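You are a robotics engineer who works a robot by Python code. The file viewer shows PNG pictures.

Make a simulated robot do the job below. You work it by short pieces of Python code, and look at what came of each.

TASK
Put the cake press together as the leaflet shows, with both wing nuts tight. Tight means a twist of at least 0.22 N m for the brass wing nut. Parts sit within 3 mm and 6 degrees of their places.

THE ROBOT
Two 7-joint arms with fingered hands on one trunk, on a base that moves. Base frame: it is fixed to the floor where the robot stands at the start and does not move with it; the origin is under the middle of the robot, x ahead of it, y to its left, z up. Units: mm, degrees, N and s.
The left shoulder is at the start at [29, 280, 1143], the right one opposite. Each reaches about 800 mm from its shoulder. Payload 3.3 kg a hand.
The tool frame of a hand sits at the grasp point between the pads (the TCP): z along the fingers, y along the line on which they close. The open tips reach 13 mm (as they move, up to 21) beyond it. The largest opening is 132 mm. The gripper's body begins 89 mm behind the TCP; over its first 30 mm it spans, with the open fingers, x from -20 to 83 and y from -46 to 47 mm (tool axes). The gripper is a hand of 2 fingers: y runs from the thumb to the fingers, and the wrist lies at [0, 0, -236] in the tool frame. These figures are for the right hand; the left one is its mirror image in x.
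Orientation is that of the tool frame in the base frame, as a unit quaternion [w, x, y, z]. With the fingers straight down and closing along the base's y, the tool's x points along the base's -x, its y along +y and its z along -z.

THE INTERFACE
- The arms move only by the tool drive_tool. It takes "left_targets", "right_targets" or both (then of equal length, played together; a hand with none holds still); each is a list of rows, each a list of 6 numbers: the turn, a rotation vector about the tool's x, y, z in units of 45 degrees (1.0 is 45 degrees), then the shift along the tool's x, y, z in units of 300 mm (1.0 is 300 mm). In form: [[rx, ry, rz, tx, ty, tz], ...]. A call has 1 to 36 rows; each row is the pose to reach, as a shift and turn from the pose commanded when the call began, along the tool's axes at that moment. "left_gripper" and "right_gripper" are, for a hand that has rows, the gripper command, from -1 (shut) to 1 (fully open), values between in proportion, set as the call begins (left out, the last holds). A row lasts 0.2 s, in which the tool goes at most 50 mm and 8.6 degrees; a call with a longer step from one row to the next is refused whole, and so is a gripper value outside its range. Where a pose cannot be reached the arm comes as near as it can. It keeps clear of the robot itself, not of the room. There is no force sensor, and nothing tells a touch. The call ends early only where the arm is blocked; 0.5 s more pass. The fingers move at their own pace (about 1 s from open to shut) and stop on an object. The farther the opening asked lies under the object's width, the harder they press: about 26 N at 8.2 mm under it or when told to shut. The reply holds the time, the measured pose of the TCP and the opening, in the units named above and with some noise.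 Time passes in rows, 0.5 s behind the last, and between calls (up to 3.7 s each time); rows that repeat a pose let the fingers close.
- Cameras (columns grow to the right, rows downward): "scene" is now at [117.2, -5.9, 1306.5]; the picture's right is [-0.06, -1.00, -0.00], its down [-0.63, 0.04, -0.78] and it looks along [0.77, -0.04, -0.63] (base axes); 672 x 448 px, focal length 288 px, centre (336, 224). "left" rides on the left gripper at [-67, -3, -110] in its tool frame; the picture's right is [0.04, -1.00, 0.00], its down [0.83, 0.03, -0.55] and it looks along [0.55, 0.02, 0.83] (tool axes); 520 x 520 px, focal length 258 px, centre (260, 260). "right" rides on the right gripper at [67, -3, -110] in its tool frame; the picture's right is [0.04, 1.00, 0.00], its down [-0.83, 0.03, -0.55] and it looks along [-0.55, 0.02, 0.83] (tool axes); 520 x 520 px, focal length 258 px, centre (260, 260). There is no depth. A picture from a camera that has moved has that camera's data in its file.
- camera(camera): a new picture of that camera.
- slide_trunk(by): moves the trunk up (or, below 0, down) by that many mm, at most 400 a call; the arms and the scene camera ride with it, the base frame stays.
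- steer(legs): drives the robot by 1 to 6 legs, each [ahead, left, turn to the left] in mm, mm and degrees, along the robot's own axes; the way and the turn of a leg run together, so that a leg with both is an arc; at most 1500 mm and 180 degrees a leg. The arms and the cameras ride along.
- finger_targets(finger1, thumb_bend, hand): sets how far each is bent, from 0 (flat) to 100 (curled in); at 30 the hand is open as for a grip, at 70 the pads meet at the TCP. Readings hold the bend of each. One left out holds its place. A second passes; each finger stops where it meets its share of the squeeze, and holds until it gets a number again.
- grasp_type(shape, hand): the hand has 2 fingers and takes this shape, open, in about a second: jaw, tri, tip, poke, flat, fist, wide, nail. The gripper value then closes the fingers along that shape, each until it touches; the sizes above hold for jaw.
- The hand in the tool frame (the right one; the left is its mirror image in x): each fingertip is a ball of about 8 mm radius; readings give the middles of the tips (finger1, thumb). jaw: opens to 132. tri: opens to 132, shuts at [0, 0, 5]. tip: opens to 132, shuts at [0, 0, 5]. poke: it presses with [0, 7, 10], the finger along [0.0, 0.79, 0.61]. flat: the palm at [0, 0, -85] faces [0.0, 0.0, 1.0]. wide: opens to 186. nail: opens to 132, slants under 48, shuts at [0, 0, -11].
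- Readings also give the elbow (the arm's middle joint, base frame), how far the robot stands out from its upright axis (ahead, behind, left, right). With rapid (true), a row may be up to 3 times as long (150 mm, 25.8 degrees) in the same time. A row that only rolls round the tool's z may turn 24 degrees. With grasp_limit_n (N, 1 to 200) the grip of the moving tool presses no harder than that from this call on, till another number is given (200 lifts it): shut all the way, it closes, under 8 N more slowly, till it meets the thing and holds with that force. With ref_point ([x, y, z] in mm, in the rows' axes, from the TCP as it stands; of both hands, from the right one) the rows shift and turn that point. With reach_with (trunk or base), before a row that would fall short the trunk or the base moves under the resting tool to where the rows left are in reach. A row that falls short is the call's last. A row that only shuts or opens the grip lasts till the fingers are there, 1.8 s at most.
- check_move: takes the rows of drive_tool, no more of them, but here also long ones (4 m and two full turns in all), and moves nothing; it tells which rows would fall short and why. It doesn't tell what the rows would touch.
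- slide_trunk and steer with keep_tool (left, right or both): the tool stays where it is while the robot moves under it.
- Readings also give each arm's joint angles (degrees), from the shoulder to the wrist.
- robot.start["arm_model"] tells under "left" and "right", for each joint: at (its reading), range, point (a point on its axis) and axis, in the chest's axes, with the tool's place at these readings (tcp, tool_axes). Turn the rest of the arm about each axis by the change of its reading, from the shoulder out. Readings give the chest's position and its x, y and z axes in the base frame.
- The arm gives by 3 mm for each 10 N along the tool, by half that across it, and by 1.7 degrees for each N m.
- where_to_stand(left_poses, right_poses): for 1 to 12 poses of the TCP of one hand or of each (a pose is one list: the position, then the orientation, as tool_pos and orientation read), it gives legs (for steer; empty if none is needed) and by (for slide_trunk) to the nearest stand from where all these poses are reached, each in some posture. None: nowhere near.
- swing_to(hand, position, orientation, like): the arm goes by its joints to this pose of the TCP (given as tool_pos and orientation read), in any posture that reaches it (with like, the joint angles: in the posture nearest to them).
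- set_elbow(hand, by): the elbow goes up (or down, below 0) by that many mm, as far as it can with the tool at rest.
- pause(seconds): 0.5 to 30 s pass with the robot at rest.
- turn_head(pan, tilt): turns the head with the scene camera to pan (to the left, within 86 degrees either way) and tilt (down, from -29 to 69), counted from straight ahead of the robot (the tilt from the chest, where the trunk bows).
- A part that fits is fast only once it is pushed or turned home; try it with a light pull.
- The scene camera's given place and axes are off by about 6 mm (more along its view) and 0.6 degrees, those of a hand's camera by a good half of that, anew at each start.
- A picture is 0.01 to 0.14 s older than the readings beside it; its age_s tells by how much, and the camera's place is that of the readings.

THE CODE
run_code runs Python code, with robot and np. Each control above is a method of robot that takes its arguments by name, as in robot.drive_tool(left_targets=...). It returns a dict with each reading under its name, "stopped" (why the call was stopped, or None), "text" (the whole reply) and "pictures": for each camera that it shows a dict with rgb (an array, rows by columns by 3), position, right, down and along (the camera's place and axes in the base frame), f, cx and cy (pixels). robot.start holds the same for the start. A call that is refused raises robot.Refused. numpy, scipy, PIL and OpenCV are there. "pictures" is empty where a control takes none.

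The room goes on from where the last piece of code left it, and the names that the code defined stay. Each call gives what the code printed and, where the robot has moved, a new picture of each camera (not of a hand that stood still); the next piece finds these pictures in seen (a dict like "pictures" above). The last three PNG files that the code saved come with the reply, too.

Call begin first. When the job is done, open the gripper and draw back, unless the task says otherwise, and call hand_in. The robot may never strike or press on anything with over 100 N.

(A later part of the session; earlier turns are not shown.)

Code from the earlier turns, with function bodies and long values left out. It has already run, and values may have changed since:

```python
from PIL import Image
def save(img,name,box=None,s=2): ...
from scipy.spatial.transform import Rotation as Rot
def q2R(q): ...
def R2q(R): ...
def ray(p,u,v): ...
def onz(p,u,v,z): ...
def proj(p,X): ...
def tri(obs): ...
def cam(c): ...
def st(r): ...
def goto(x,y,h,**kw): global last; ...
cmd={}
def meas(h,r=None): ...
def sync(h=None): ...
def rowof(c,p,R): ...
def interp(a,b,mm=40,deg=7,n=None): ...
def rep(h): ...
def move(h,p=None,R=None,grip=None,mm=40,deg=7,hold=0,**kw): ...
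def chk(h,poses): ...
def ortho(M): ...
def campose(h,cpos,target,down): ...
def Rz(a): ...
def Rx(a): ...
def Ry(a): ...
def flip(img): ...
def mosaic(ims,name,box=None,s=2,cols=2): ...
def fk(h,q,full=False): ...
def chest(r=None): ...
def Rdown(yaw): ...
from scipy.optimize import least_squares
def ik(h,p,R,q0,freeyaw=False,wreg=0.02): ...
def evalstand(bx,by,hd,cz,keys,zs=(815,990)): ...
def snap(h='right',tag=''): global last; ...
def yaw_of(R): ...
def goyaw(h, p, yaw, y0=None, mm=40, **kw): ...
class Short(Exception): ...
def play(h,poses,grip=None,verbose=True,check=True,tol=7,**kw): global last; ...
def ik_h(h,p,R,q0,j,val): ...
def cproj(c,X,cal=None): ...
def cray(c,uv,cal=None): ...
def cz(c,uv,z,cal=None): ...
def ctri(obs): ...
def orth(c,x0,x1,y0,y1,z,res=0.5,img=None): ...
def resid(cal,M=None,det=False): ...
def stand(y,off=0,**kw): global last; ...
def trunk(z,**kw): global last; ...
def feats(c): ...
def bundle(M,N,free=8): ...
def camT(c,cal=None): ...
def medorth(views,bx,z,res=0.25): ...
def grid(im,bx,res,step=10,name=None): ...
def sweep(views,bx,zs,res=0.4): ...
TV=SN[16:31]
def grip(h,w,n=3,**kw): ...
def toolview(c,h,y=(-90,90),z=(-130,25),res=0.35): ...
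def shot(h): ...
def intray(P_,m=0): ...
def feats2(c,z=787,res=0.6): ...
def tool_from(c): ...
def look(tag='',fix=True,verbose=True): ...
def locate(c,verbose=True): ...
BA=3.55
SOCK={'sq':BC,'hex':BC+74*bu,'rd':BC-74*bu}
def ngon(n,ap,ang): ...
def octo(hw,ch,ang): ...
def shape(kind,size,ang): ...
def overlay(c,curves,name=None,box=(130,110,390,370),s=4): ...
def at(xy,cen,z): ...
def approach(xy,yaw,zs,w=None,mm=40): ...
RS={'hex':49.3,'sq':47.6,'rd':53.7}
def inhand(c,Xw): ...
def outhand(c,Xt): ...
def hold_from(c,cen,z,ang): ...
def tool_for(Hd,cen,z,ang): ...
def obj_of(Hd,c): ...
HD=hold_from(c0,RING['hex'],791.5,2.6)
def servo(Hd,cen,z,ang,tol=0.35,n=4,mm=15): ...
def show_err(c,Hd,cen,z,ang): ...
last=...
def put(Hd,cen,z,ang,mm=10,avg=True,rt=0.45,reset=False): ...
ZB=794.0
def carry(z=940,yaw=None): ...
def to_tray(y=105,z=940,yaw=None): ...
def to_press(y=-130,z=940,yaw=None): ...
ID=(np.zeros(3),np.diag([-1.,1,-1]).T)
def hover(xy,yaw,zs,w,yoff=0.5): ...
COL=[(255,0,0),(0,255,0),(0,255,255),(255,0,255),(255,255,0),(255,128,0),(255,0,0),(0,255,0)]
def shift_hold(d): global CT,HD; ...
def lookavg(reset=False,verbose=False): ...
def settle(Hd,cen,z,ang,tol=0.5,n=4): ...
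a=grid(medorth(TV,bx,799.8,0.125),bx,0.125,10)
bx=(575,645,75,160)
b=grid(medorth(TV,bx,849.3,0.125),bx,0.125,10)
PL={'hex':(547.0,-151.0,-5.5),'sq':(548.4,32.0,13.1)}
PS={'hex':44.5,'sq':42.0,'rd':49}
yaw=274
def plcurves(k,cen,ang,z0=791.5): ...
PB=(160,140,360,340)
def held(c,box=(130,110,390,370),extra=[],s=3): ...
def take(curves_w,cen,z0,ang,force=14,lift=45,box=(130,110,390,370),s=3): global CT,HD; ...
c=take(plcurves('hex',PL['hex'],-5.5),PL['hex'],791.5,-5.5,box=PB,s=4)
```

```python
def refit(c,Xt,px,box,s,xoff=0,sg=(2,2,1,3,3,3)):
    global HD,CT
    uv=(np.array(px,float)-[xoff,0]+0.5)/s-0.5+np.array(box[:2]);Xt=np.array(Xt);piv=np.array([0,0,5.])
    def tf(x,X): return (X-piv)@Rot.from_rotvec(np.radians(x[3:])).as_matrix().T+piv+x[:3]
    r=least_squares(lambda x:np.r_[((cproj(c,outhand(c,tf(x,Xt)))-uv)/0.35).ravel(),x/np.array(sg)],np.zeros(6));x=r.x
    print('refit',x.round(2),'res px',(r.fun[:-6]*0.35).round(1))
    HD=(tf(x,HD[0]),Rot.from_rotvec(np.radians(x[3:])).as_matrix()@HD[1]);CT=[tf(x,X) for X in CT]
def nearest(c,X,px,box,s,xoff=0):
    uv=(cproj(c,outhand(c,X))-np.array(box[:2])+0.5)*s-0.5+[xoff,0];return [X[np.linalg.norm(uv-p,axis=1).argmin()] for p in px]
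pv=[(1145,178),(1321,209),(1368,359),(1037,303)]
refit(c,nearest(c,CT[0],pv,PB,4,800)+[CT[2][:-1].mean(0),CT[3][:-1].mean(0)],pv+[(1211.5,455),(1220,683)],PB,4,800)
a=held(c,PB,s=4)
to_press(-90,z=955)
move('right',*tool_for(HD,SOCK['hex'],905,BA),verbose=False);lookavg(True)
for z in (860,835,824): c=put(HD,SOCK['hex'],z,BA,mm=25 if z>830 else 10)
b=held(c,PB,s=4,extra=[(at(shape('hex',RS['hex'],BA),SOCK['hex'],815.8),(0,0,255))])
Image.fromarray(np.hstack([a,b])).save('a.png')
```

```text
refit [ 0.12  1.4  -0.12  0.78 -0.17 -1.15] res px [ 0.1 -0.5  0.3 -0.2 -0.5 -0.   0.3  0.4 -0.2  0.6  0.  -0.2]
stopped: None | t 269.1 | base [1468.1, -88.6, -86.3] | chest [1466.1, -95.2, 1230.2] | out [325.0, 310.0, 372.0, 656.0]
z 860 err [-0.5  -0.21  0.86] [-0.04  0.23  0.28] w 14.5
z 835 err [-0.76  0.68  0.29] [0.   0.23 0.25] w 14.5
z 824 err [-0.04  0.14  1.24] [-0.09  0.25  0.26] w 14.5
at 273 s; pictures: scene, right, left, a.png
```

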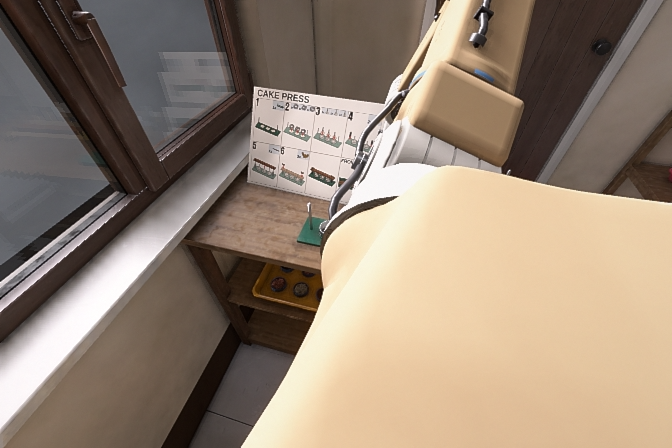

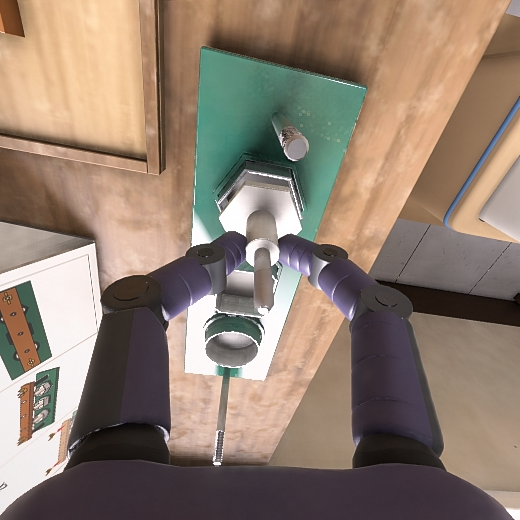

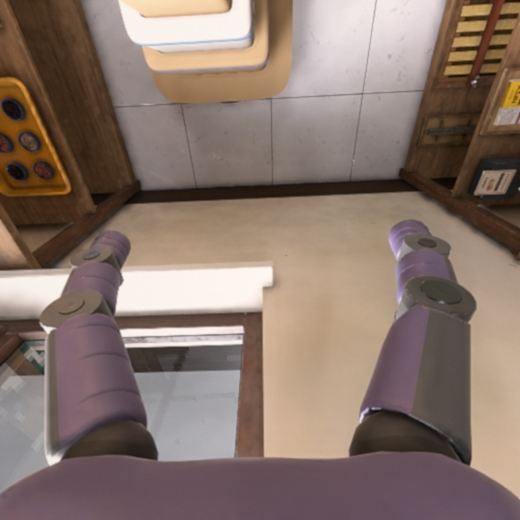

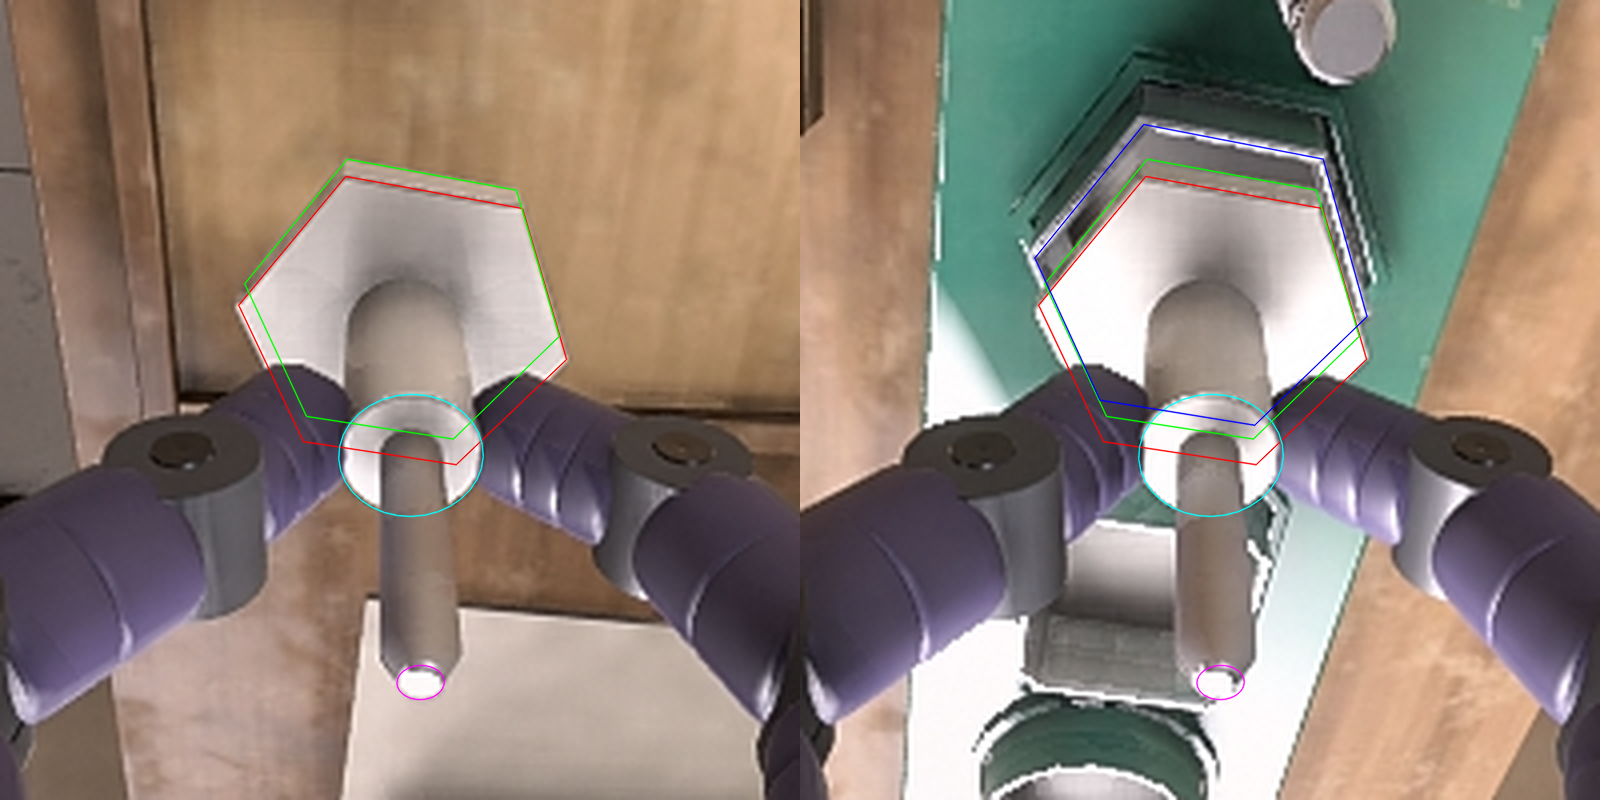

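```python
def seat_plunger(k,ang,cen=None):
    cen=SOCK[k] if cen is None else cen
    c=settle(HD,cen,818.5,ang)
    for z in (813,805,797):
        c=put(HD,cen,z,ang,avg=(z<810),mm=5)
        if c['e'][2]>1.8: Image.fromarray(held(c,PB,s=4)).save('a.png');return c
    for z in (794.3,793): c=put(HD,cen,z,ang,avg=False)
    a=held(c,PB,s=4)
    if c['e'][2]+793<795:
        grip('right',22,n=3);grip('right',36,n=3)
        move('right',cmd['right'][0]+[0,0,25],mm=10,verbose=False);c=look()
        b=overlay(c,list(zip(plcurves(k,SOCK[k],ang,ZB),COL)),box=PB,s=4);a=np.hstack([a,b])
    Image.fromarray(a).save('a.png');return c
c=seat_plunger('hex',BA)
```

```text
z 818.5 err [-0.73  1.02  0.16] [-0.02  0.31  0.24] w 14.5
z 818.5 err [ 0.53 -0.08 -0.13] [-0.09  0.29  0.26] w 14.5
z 818.5 err [ 0.42  0.03 -0.11] [-0.07  0.29  0.25] w 14.5
z 813 err [ 0.23 -0.05 -0.61] [-0.06  0.23  0.25] w 14.5
z 805 err [ 0.12 -0.67 -0.82] [-0.06  0.19  0.29] w 14.5
z 797 err [-0.68  0.24  0.54] [-0.05  0.23  0.24] w 14.3
z 794.3 err [ 0.02 -0.03 -0.51] [-0.05  0.23  0.26] w 14.3
z 793 err [-0.2   0.23  0.74] [-0.04  0.21  0.27] w 14.3
right width 22.7 [[0.0, 18.3, 4.5], [0.5, -19.8, 4.0]] [64.0, 63.0]
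right width 36.7 [[0.0, 26.0, 5.4], [0.3, -26.4, 4.0]] [59.0, 59.0]
locate 295 / 334 d [ 0.23  0.61 -0.62 -0.02 -0.04 -0.06]
  tool [ 868.53 -183.7   860.32] vs cmd [ 0.21 -0.18  0.37] [-0.01  0.1   0.02]
at 281 s; pictures: scene, right, a.png
```

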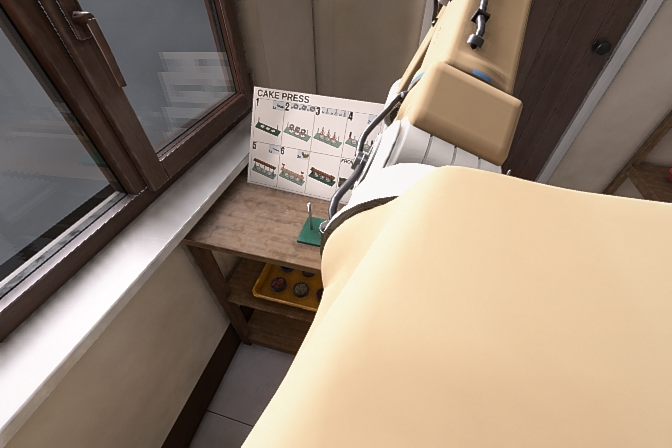

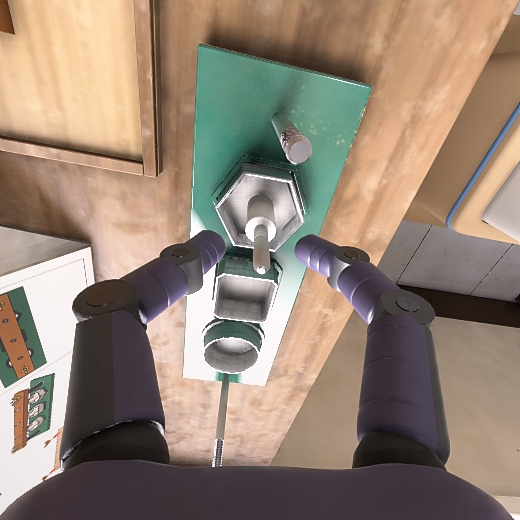

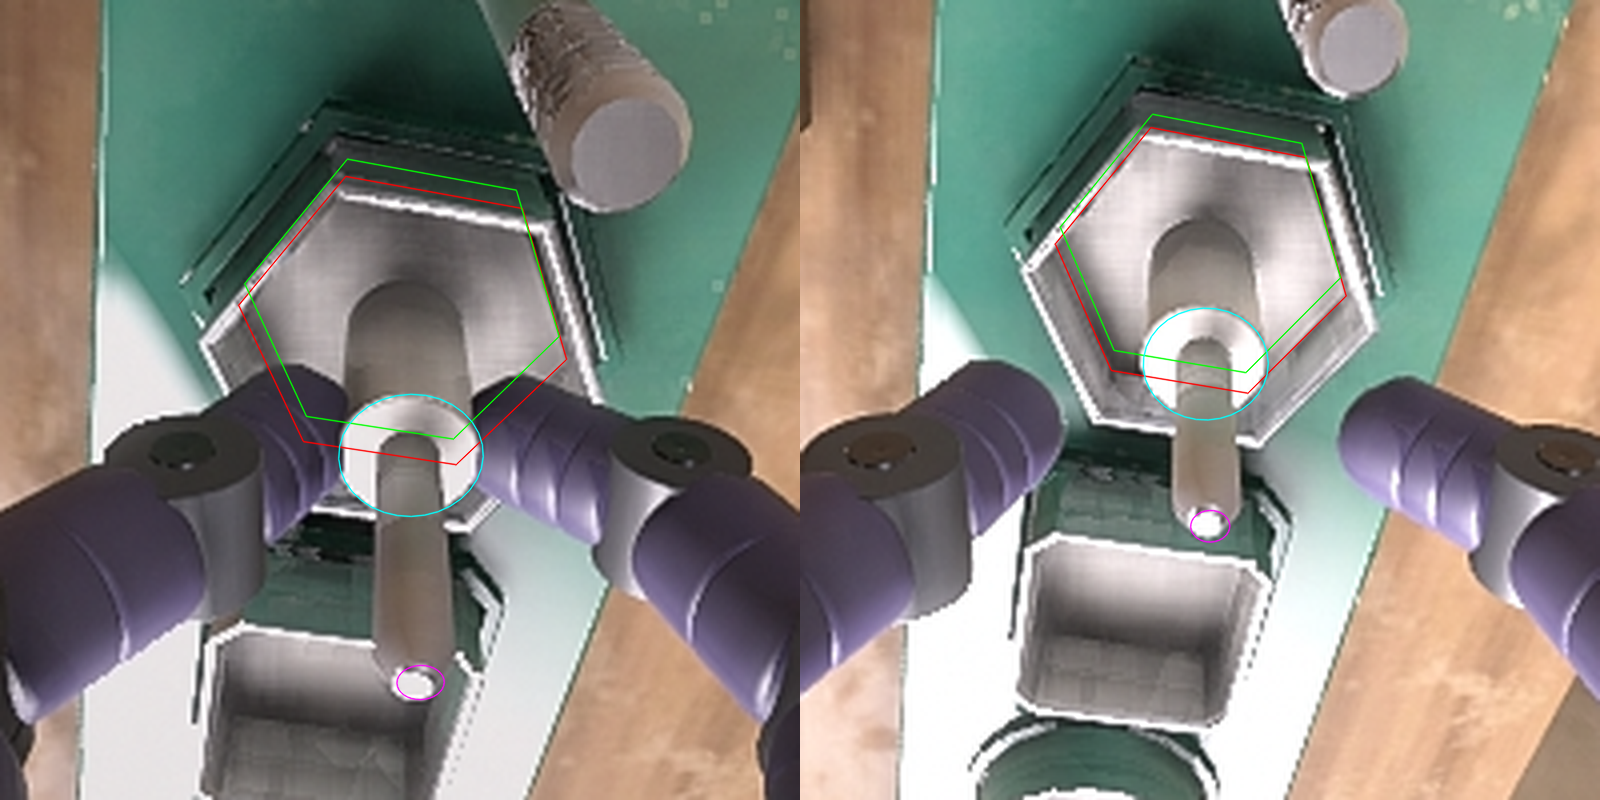

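```python
to_tray(130,yaw=283.5)
yaw=283.5
c=hover(PL['sq'],yaw,[930,895,860,833],36)
c=settle(ID,np.array(PL['sq'][:2])-Rdown(yaw)[:2,1]*0.4,833,yaw)
overlay(c,list(zip(plcurves('sq',PL['sq'],13.1),COL)),'b.png',box=PB,s=4)
c=take(plcurves('sq',PL['sq'],13.1),PL['sq'],791.5,13.1,box=PB,s=4)
```

```text
stopped: None | t 285.8 | base [1268.9, 127.9, -86.6] | chest [1268.3, 122.4, 1231.3] | out [324.0, 301.0, 371.0, 666.0]
z 895 err [0.13 0.27 0.69] [ 0.11 -0.04 -0.04] w 36.8
z 860 err [ 0.3  -0.37  0.5 ] [ 0.09 -0.03 -0.02] w 36.8
z 833 err [ 0.03 -0.92 -0.26] [ 0.07 -0.08  0.01] w 36.8
z 833 err [0.24 0.46 0.21] [ 0.07 -0.   -0.01] w 36.8
z 833 err [-0.07 -0.28  0.55] [ 0.11 -0.03 -0.01] w 36.8
right width 16.5 [[0.5, 15.3, 4.5], [0.5, -13.5, 4.1]] [66.0, 66.0]
in hand [ 0.189  0.494 41.915]
at 295 s; pictures: scene, right, left, b.png, a.png
```

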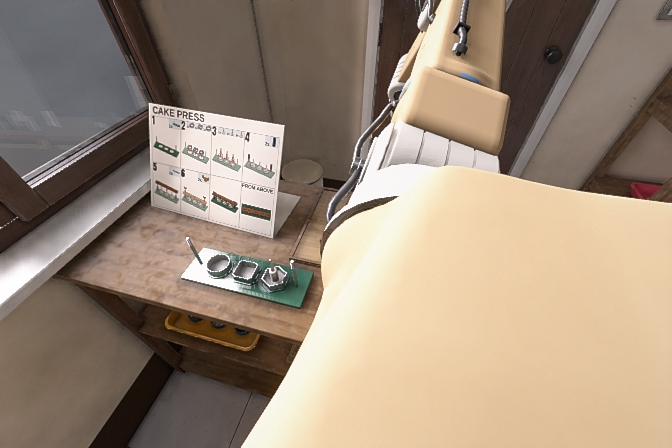

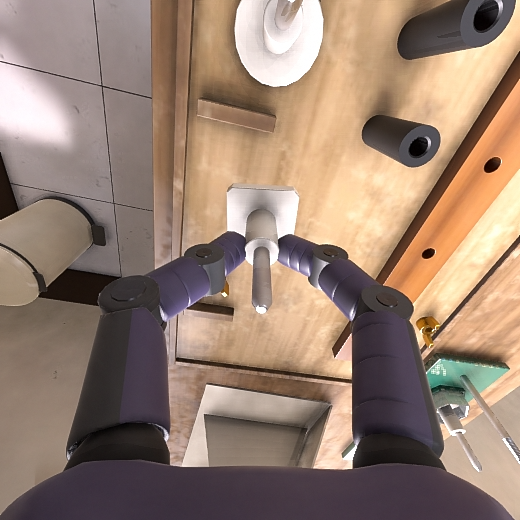

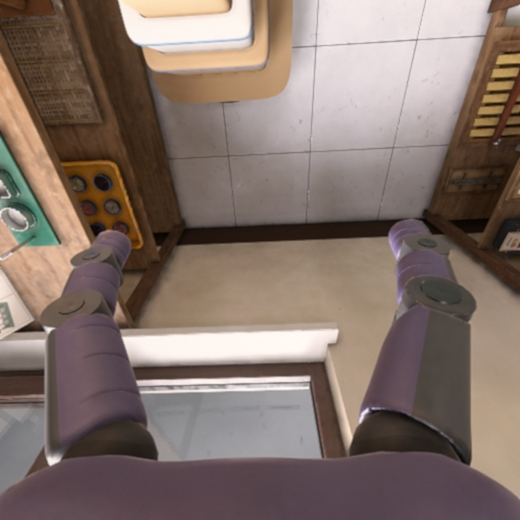

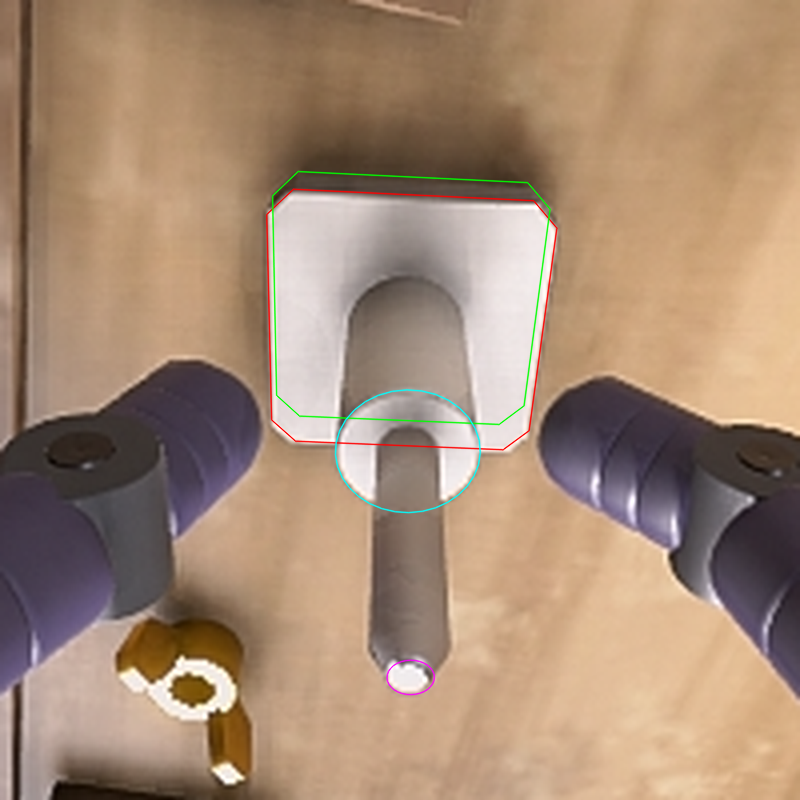

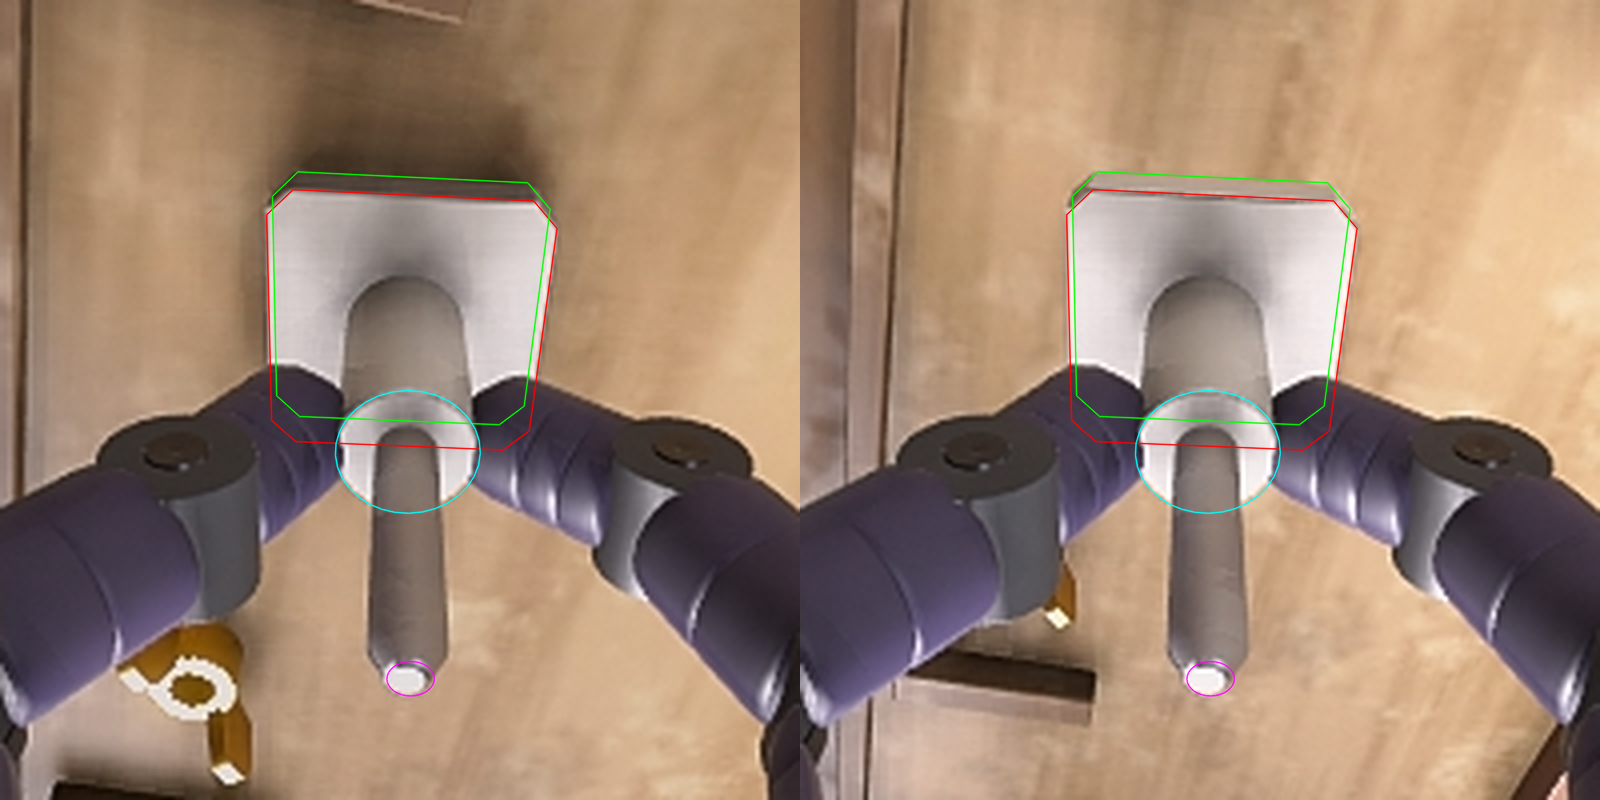

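```python
shift_hold([-0.2,0,0])
to_press(-140,z=955)
move('right',*tool_for(HD,SOCK['sq'],905,BA),verbose=False);lookavg(True)
for z in (860,835,824): c=put(HD,SOCK['sq'],z,BA,mm=25 if z>830 else 10)
Image.fromarray(held(c,PB,s=4,extra=[(at(shape('sq',RS['sq'],BA),SOCK['sq'],815.8),(0,0,255))])).save('b.png')
c=seat_plunger('sq',BA)
```

```text
stopped: None | t 300.1 | base [1473.5, -142.7, -86.7] | chest [1471.3, -150.0, 1231.1] | out [326.0, 307.0, 372.0, 657.0]
z 860 err [-0.13  0.13  1.1 ] [ 0.08 -0.09  0.03] w 15.9
z 835 err [ 0.19  0.49 -0.61] [ 0.15 -0.2   0.02] w 15.9
z 824 err [ 0.11 -0.11 -0.39] [ 0.13 -0.14  0.04] w 15.9
z 818.5 err [-0.05 -0.09 -0.36] [ 0.14 -0.1   0.02] w 15.9
z 813 err [ 0.13 -0.26 -0.32] [ 0.14 -0.13  0.02] w 15.8
z 805 err [ 0.21 -0.5  -0.38] [ 0.1  -0.13  0.03] w 15.8
z 797 err [ 0.03 -0.71  0.24] [ 0.09 -0.06  0.01] w 15.8
z 794.3 err [0.47 0.41 0.16] [ 0.12 -0.11  0.02] w 15.8
z 793 err [ 0.16 -0.01  0.87] [ 0.1  -0.13  0.02] w 15.9
right width 23.1 [[0.2, 18.2, 6.0], [-0.7, -18.7, 4.2]] [64.0, 63.0]
right width 36.2 [[0.6, 26.0, 5.4], [-0.1, -27.1, 4.6]] [59.0, 59.0]
locate 423 / 479 d [ 1.33  0.17 -0.95  0.07 -0.08  0.07]
  tool [ 873.5  -257.46  860.17] vs cmd [0.37 0.18 0.26] [0.   0.01 0.03]
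at 312 s; pictures: scene, right, left, b.png, a.png
```

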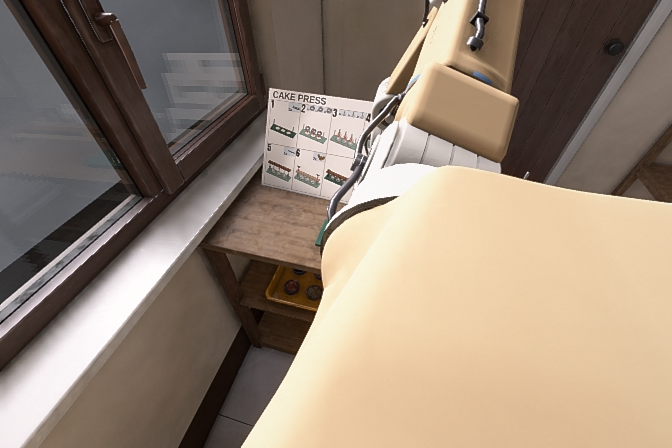

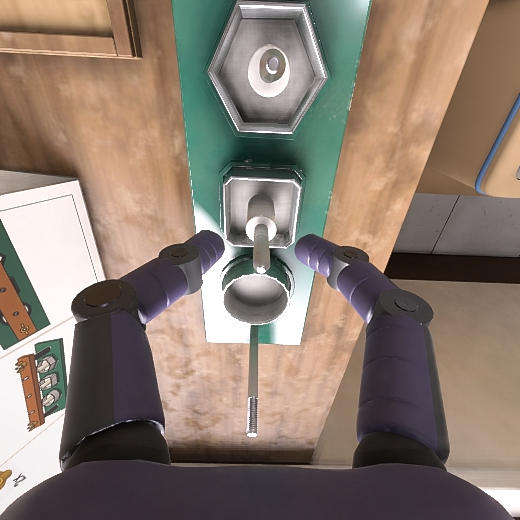

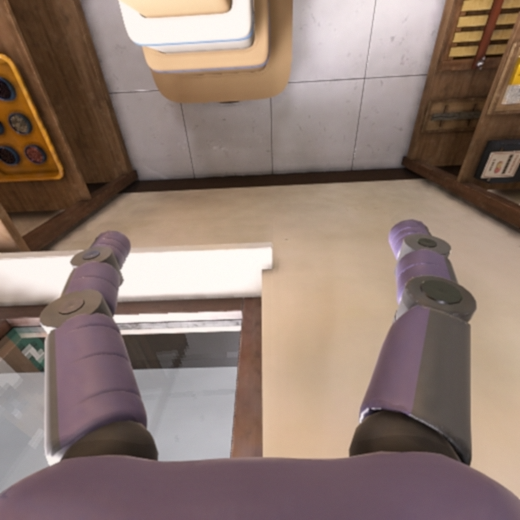

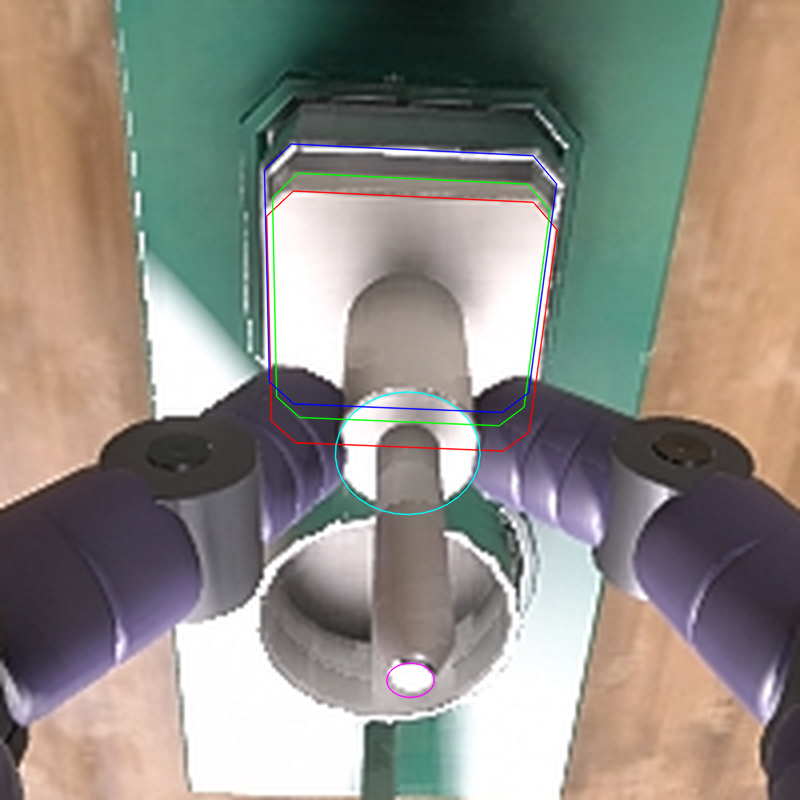

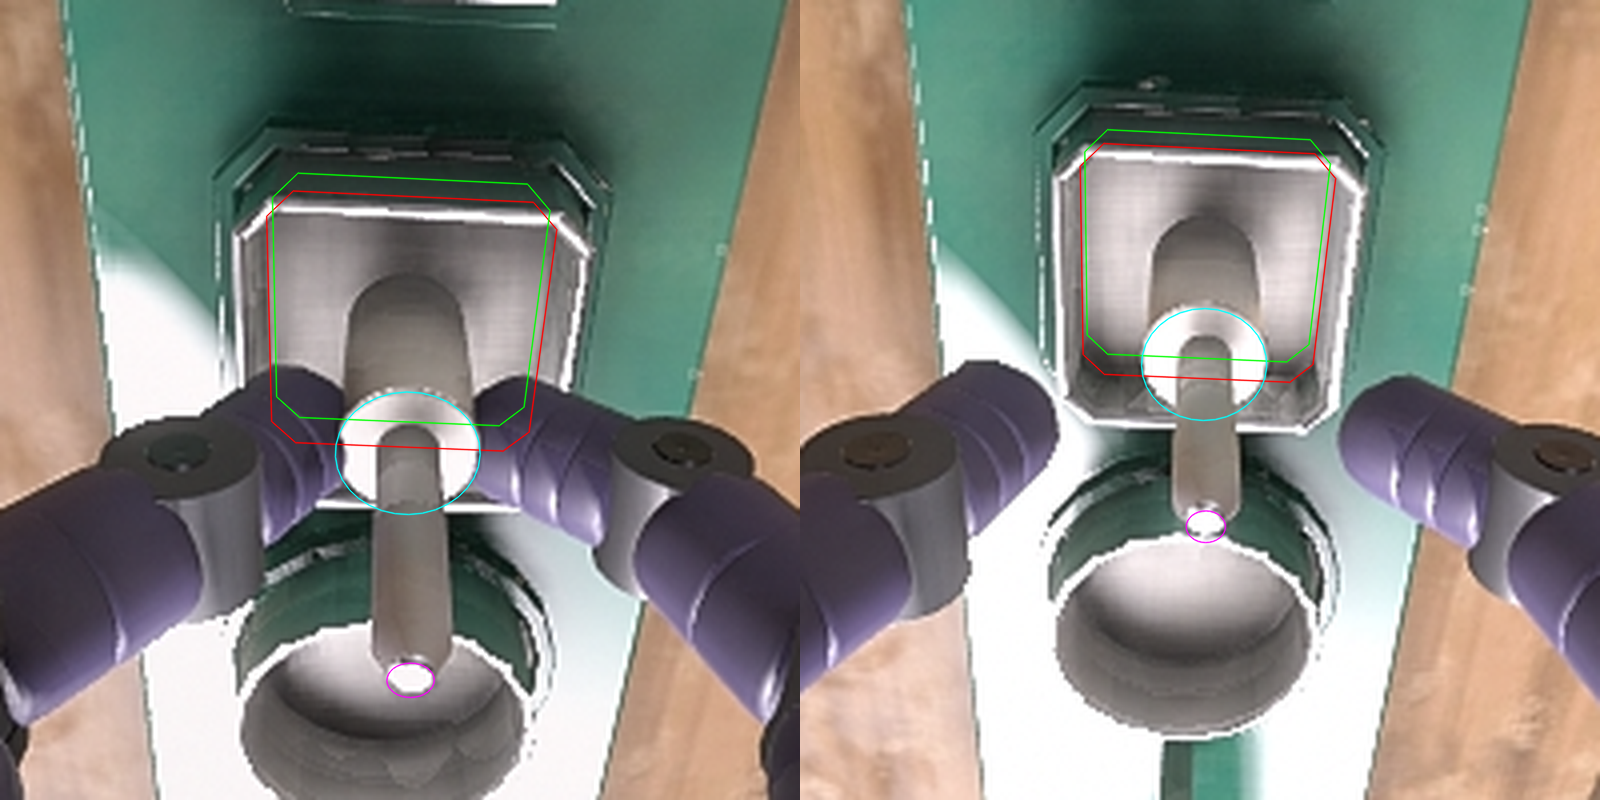

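```python
to_tray(230,yaw=274)
yaw=274
c=hover(PL['rd'],yaw,[930,895,860,833],36)
c=settle(ID,np.array(PL['rd'][:2])-Rdown(yaw)[:2,1]*0.3,833,yaw)
c=take(plcurves('rd',PL['rd'],0),PL['rd'],791.5,0,box=PB,s=4)
```

```text
stopped: None | t 317.1 | base [1262.4, 228.0, -86.4] | chest [1258.5, 222.7, 1230.4] | out [324.0, 312.0, 371.0, 666.0]
z 895 err [ 0.86 -0.39 -0.21] [ 0.03 -0.09  0.  ] w 36.2
z 860 err [ 0.05 -0.79  0.92] [ 0.   -0.08 -0.01] w 36.2
z 833 err [ 0.    0.62 -0.26] [ 0.02 -0.1  -0.01] w 36.2
z 833 err [-0.19 -0.52  0.07] [ 0.02 -0.05 -0.02] w 36.2
z 833 err [-0.15 -0.42  0.11] [ 0.02 -0.04 -0.01] w 36.2
right width 14.8 [[0.5, 13.5, 4.7], [0.4, -15.4, 4.6]] [67.0, 65.0]
in hand [ 0.418  0.479 41.553]
at 326 s; pictures: scene, right, left, a.png
```

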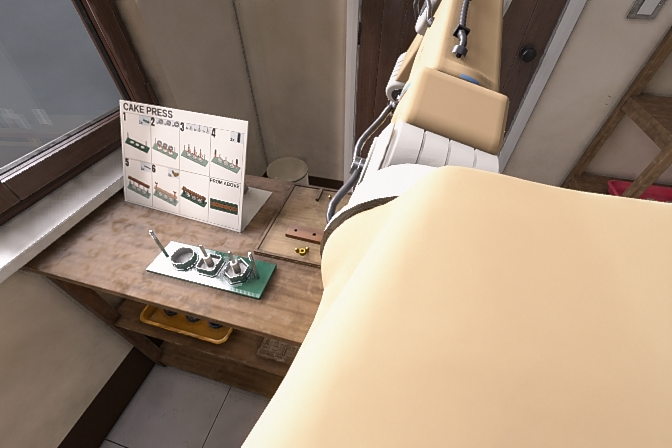

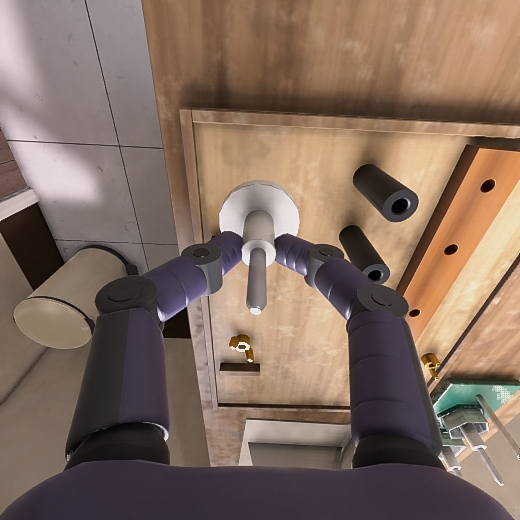

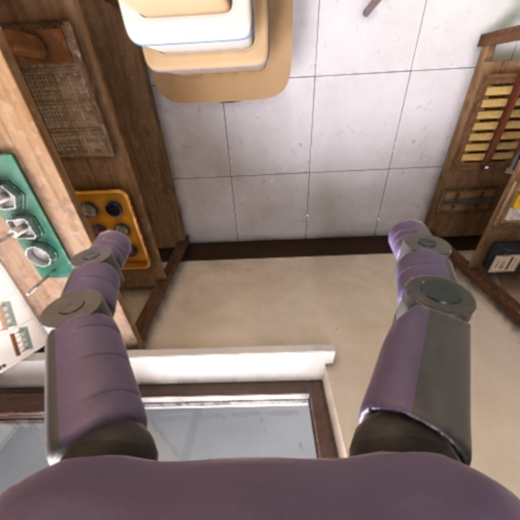

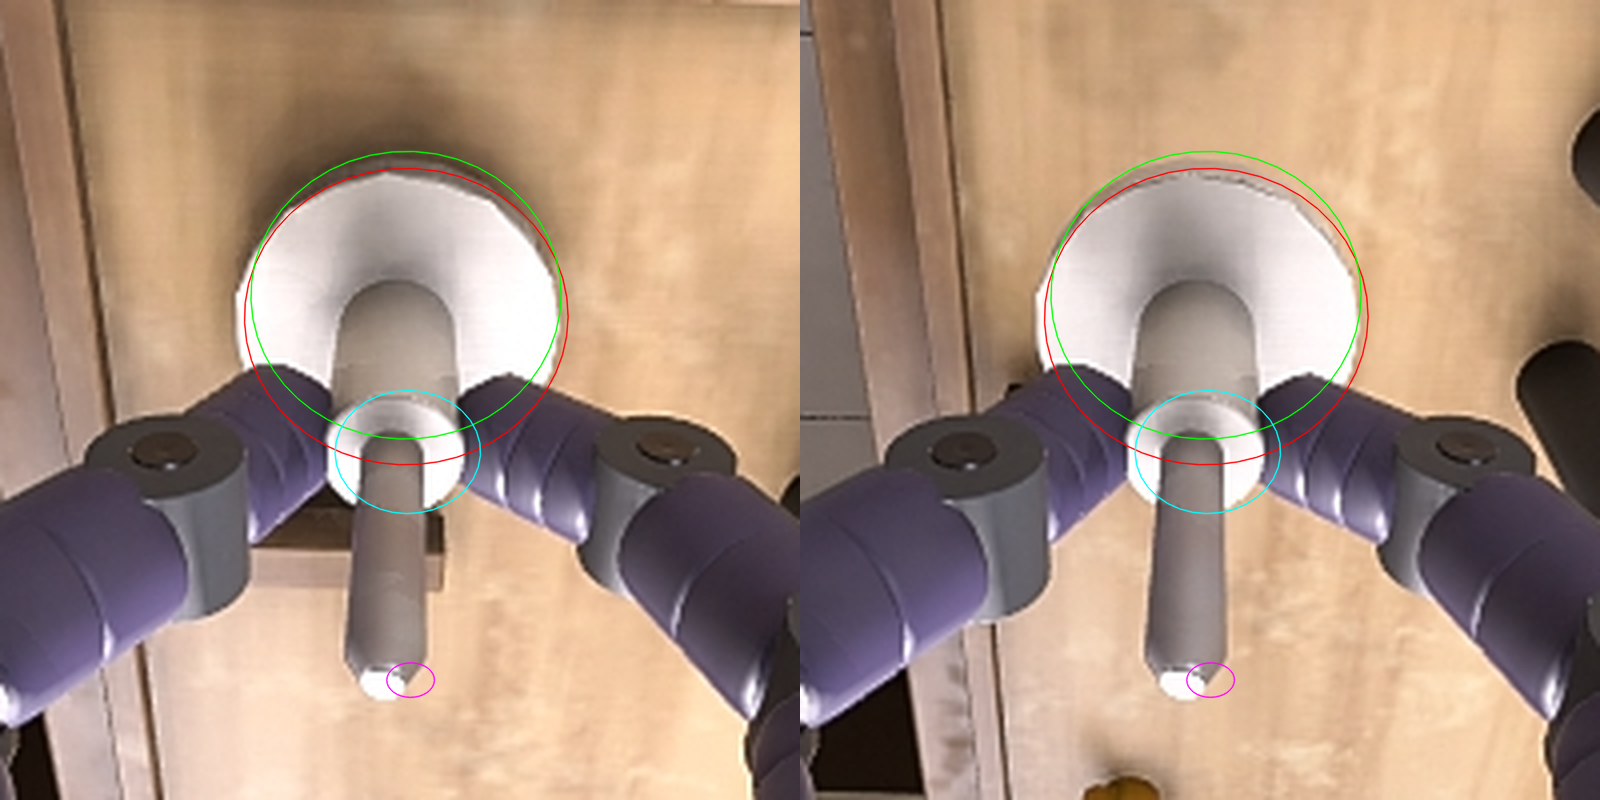

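```python
def topx(c,X,box,s,xoff=0): return (cproj(c,outhand(c,np.array(X)))-np.array(box[:2])+0.5)*s-0.5+[xoff,0]
pc=CT[0][:-1].mean(0)
refit(c,[pc,CT[2][:-1].mean(0),CT[3][:-1].mean(0)],[topx(c,pc,PB,4,800)+[-9.3,4],(1195.5,455),(1184.5,685)],PB,4,800,sg=(2,2,0.5,3,3,0.5))
a=held(c,PB,s=4)
carry(955);stand(60);to_press(-175,z=955)
move('right',*tool_for(HD,SOCK['rd'],905,0),verbose=False);lookavg(True)
for z in (860,835,824): c=put(HD,SOCK['rd'],z,0,mm=25 if z>830 else 10)
b=held(c,PB,s=4,extra=[(at(shape('rd',RS['rd'],BA),SOCK['rd'],815.8),(0,0,255))])
Image.fromarray(np.hstack([a,b])).save('a.png')
```

```text
refit [-0.42 -1.61 -0.19 -0.84  0.04 -0.  ] res px [ 0.4 -0.3 -0.5  0.6  0.2 -0.2]
stopped: None | t 330.9 | base [1273.9, 61.3, -86.6] | chest [1267.0, 52.4, 1230.7] | out [326.0, 307.0, 372.0, 656.0]
stopped: None | t 333.5 | base [1469.7, -175.7, -86.7] | chest [1468.6, -188.0, 1231.2] | out [326.0, 308.0, 374.0, 653.0]
z 860 err [ 0.35 -0.48  0.42] [-0.12 -0.1  -0.12] w 13.3
z 835 err [ 0.64 -0.35 -0.76] [-0.11 -0.11 -0.1 ] w 13.3
z 824 err [-0.16 -0.09  0.23] [-0.11 -0.16 -0.11] w 13.3
at 337 s; pictures: scene, right, left, a.png
```

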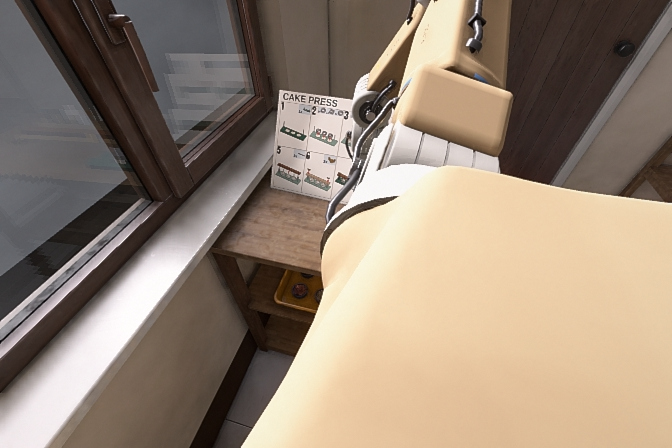

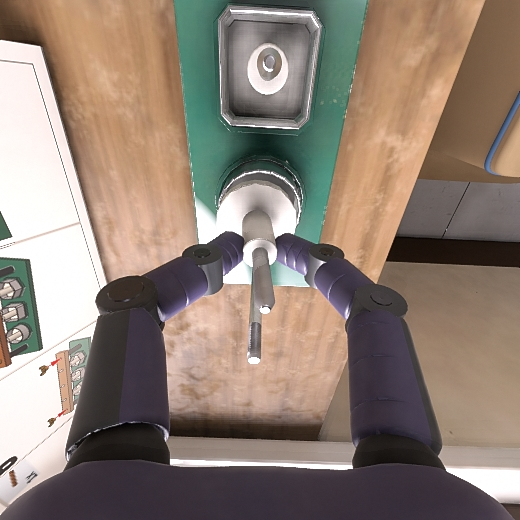

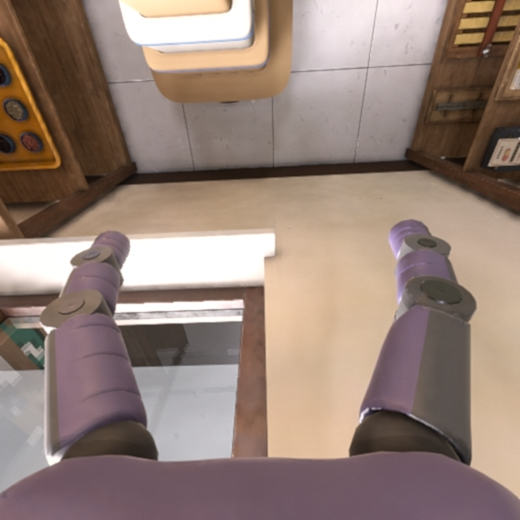

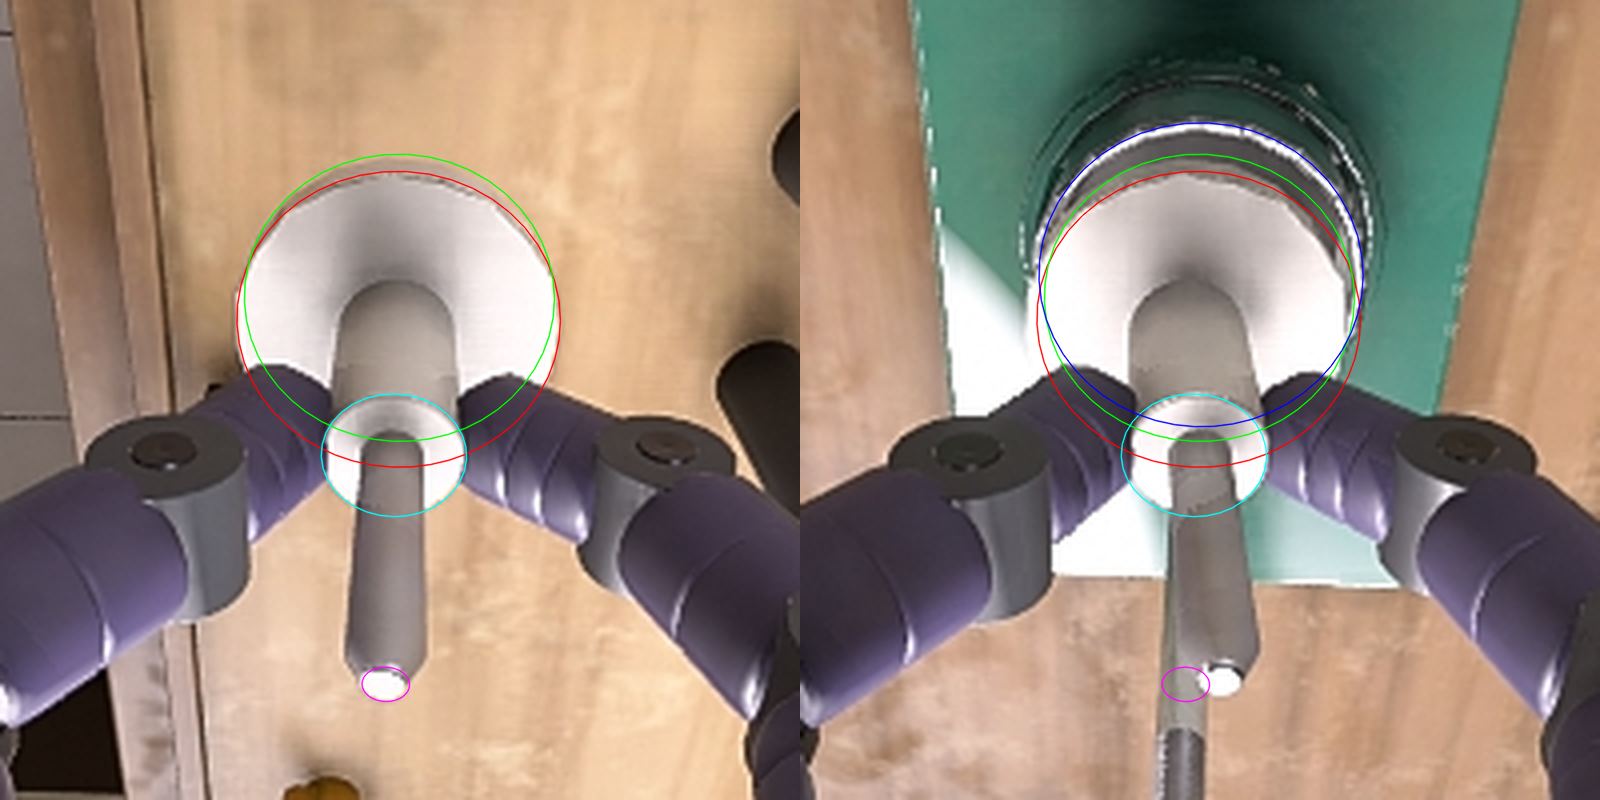

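```python
pc=CT[0][:-1].mean(0)
refit(c,[pc,CT[2][:-1].mean(0),CT[3][:-1].mean(0)],[topx(c,pc,PB,4,800)+[-10.5,1],(1199,453),(1220,681)],PB,4,800,sg=(2,2,0.5,4,3,0.5))
a=held(c,PB,s=4)
for z in (826,824): c=put(HD,SOCK['rd'],z,0)
b=held(c,PB,s=4,extra=[(at(shape('rd',RS['rd'],BA),SOCK['rd'],815.8),(0,0,255))])
Image.fromarray(np.hstack([a,b])).save('a.png');print(last['right_fingertips'])
```

```text
refit [ 0.38  0.19 -0.16  3.65 -0.54  0.  ] res px [ 0.  -0.3 -0.   0.6 -0.  -0.2]
z 826 err [-0.24 -0.19 -0.37] [ 0.13  0.55 -0.1 ] w 13.3
z 824 err [-0.38  0.15  0.02] [-0.1  -0.2   0.39] w 13.3
[[0.0, 13.0, 4.3], [-0.4, -14.8, 4.4]]
at 339 s; pictures: scene, right, a.png
```

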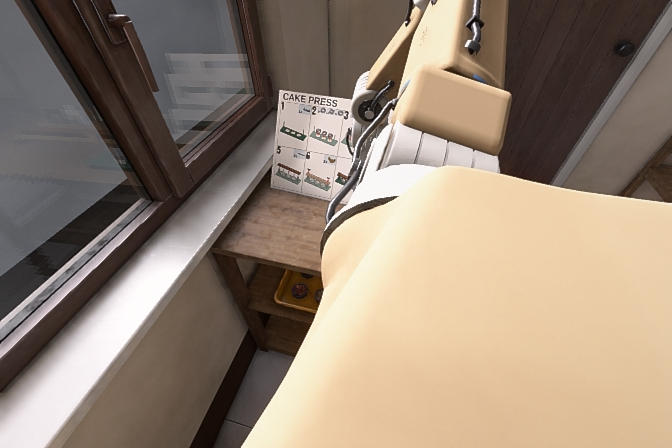

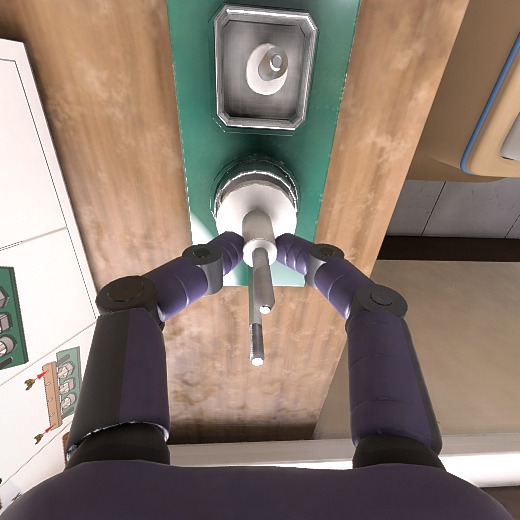

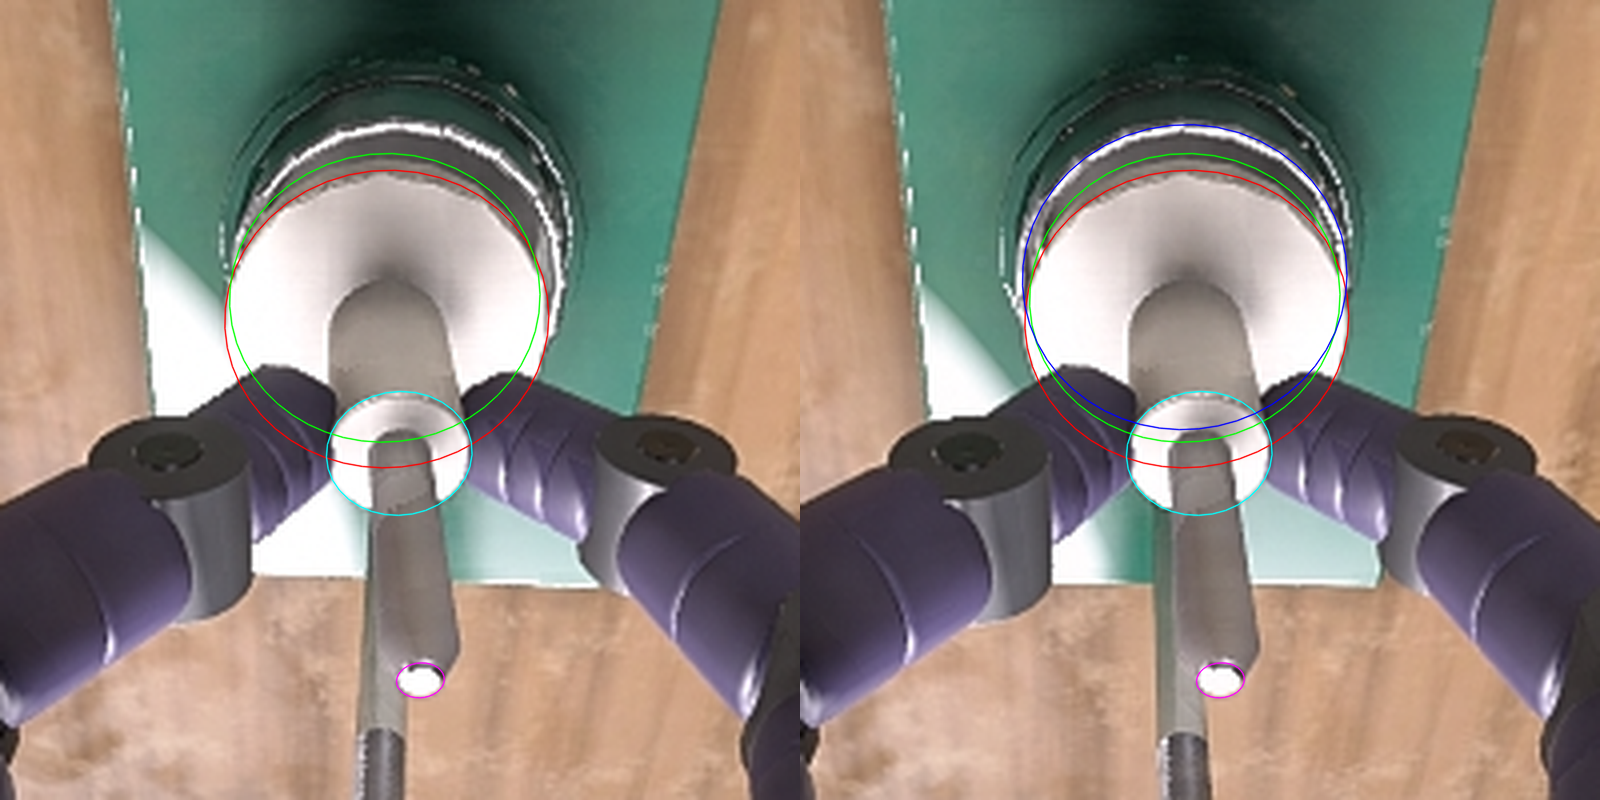

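```python
c=seat_plunger('rd',0)
```

```text
z 818.5 err [-0.6   0.41 -0.24] [-0.12 -0.11  0.43] w 13.3
z 818.5 err [0.46 0.23 0.06] [-0.08 -0.16 -0.08] w 13.3
z 818.5 err [0.55 0.16 0.01] [-0.08 -0.2  -0.09] w 13.3
z 818.5 err [-0.52  0.05  0.31] [-0.05 -0.22 -0.09] w 13.8
z 813 err [-0.06 -0.06  0.32] [-0.09 -0.19 -0.07] w 13.8
z 805 err [ 0.23 -0.08  0.17] [-0.09 -0.21 -0.08] w 13.8
z 797 err [ 0.25  0.56 -0.06] [-0.06 -0.19 -0.07] w 13.8
z 794.3 err [ 0.1  -0.2   0.37] [-0.08 -0.17 -0.08] w 13.8
z 793 err [-0.07 -0.09  1.37] [-0.11 -0.18 -0.08] w 13.9
right width 20.2 [[0.5, 19.7, 5.4], [-0.5, -18.7, 4.5]] [64.0, 64.0]
right width 34.6 [[0.3, 25.8, 5.3], [-0.4, -26.0, 4.9]] [59.0, 59.0]
locate 421 / 485 d [-0.09  0.33  0.69  0.04  0.03 -0.05]
  tool [ 878.65 -331.39  859.52] vs cmd [-0.18  0.33  0.36] [ 0.    0.05 -0.01]
at 347 s; pictures: scene, right, a.png
```

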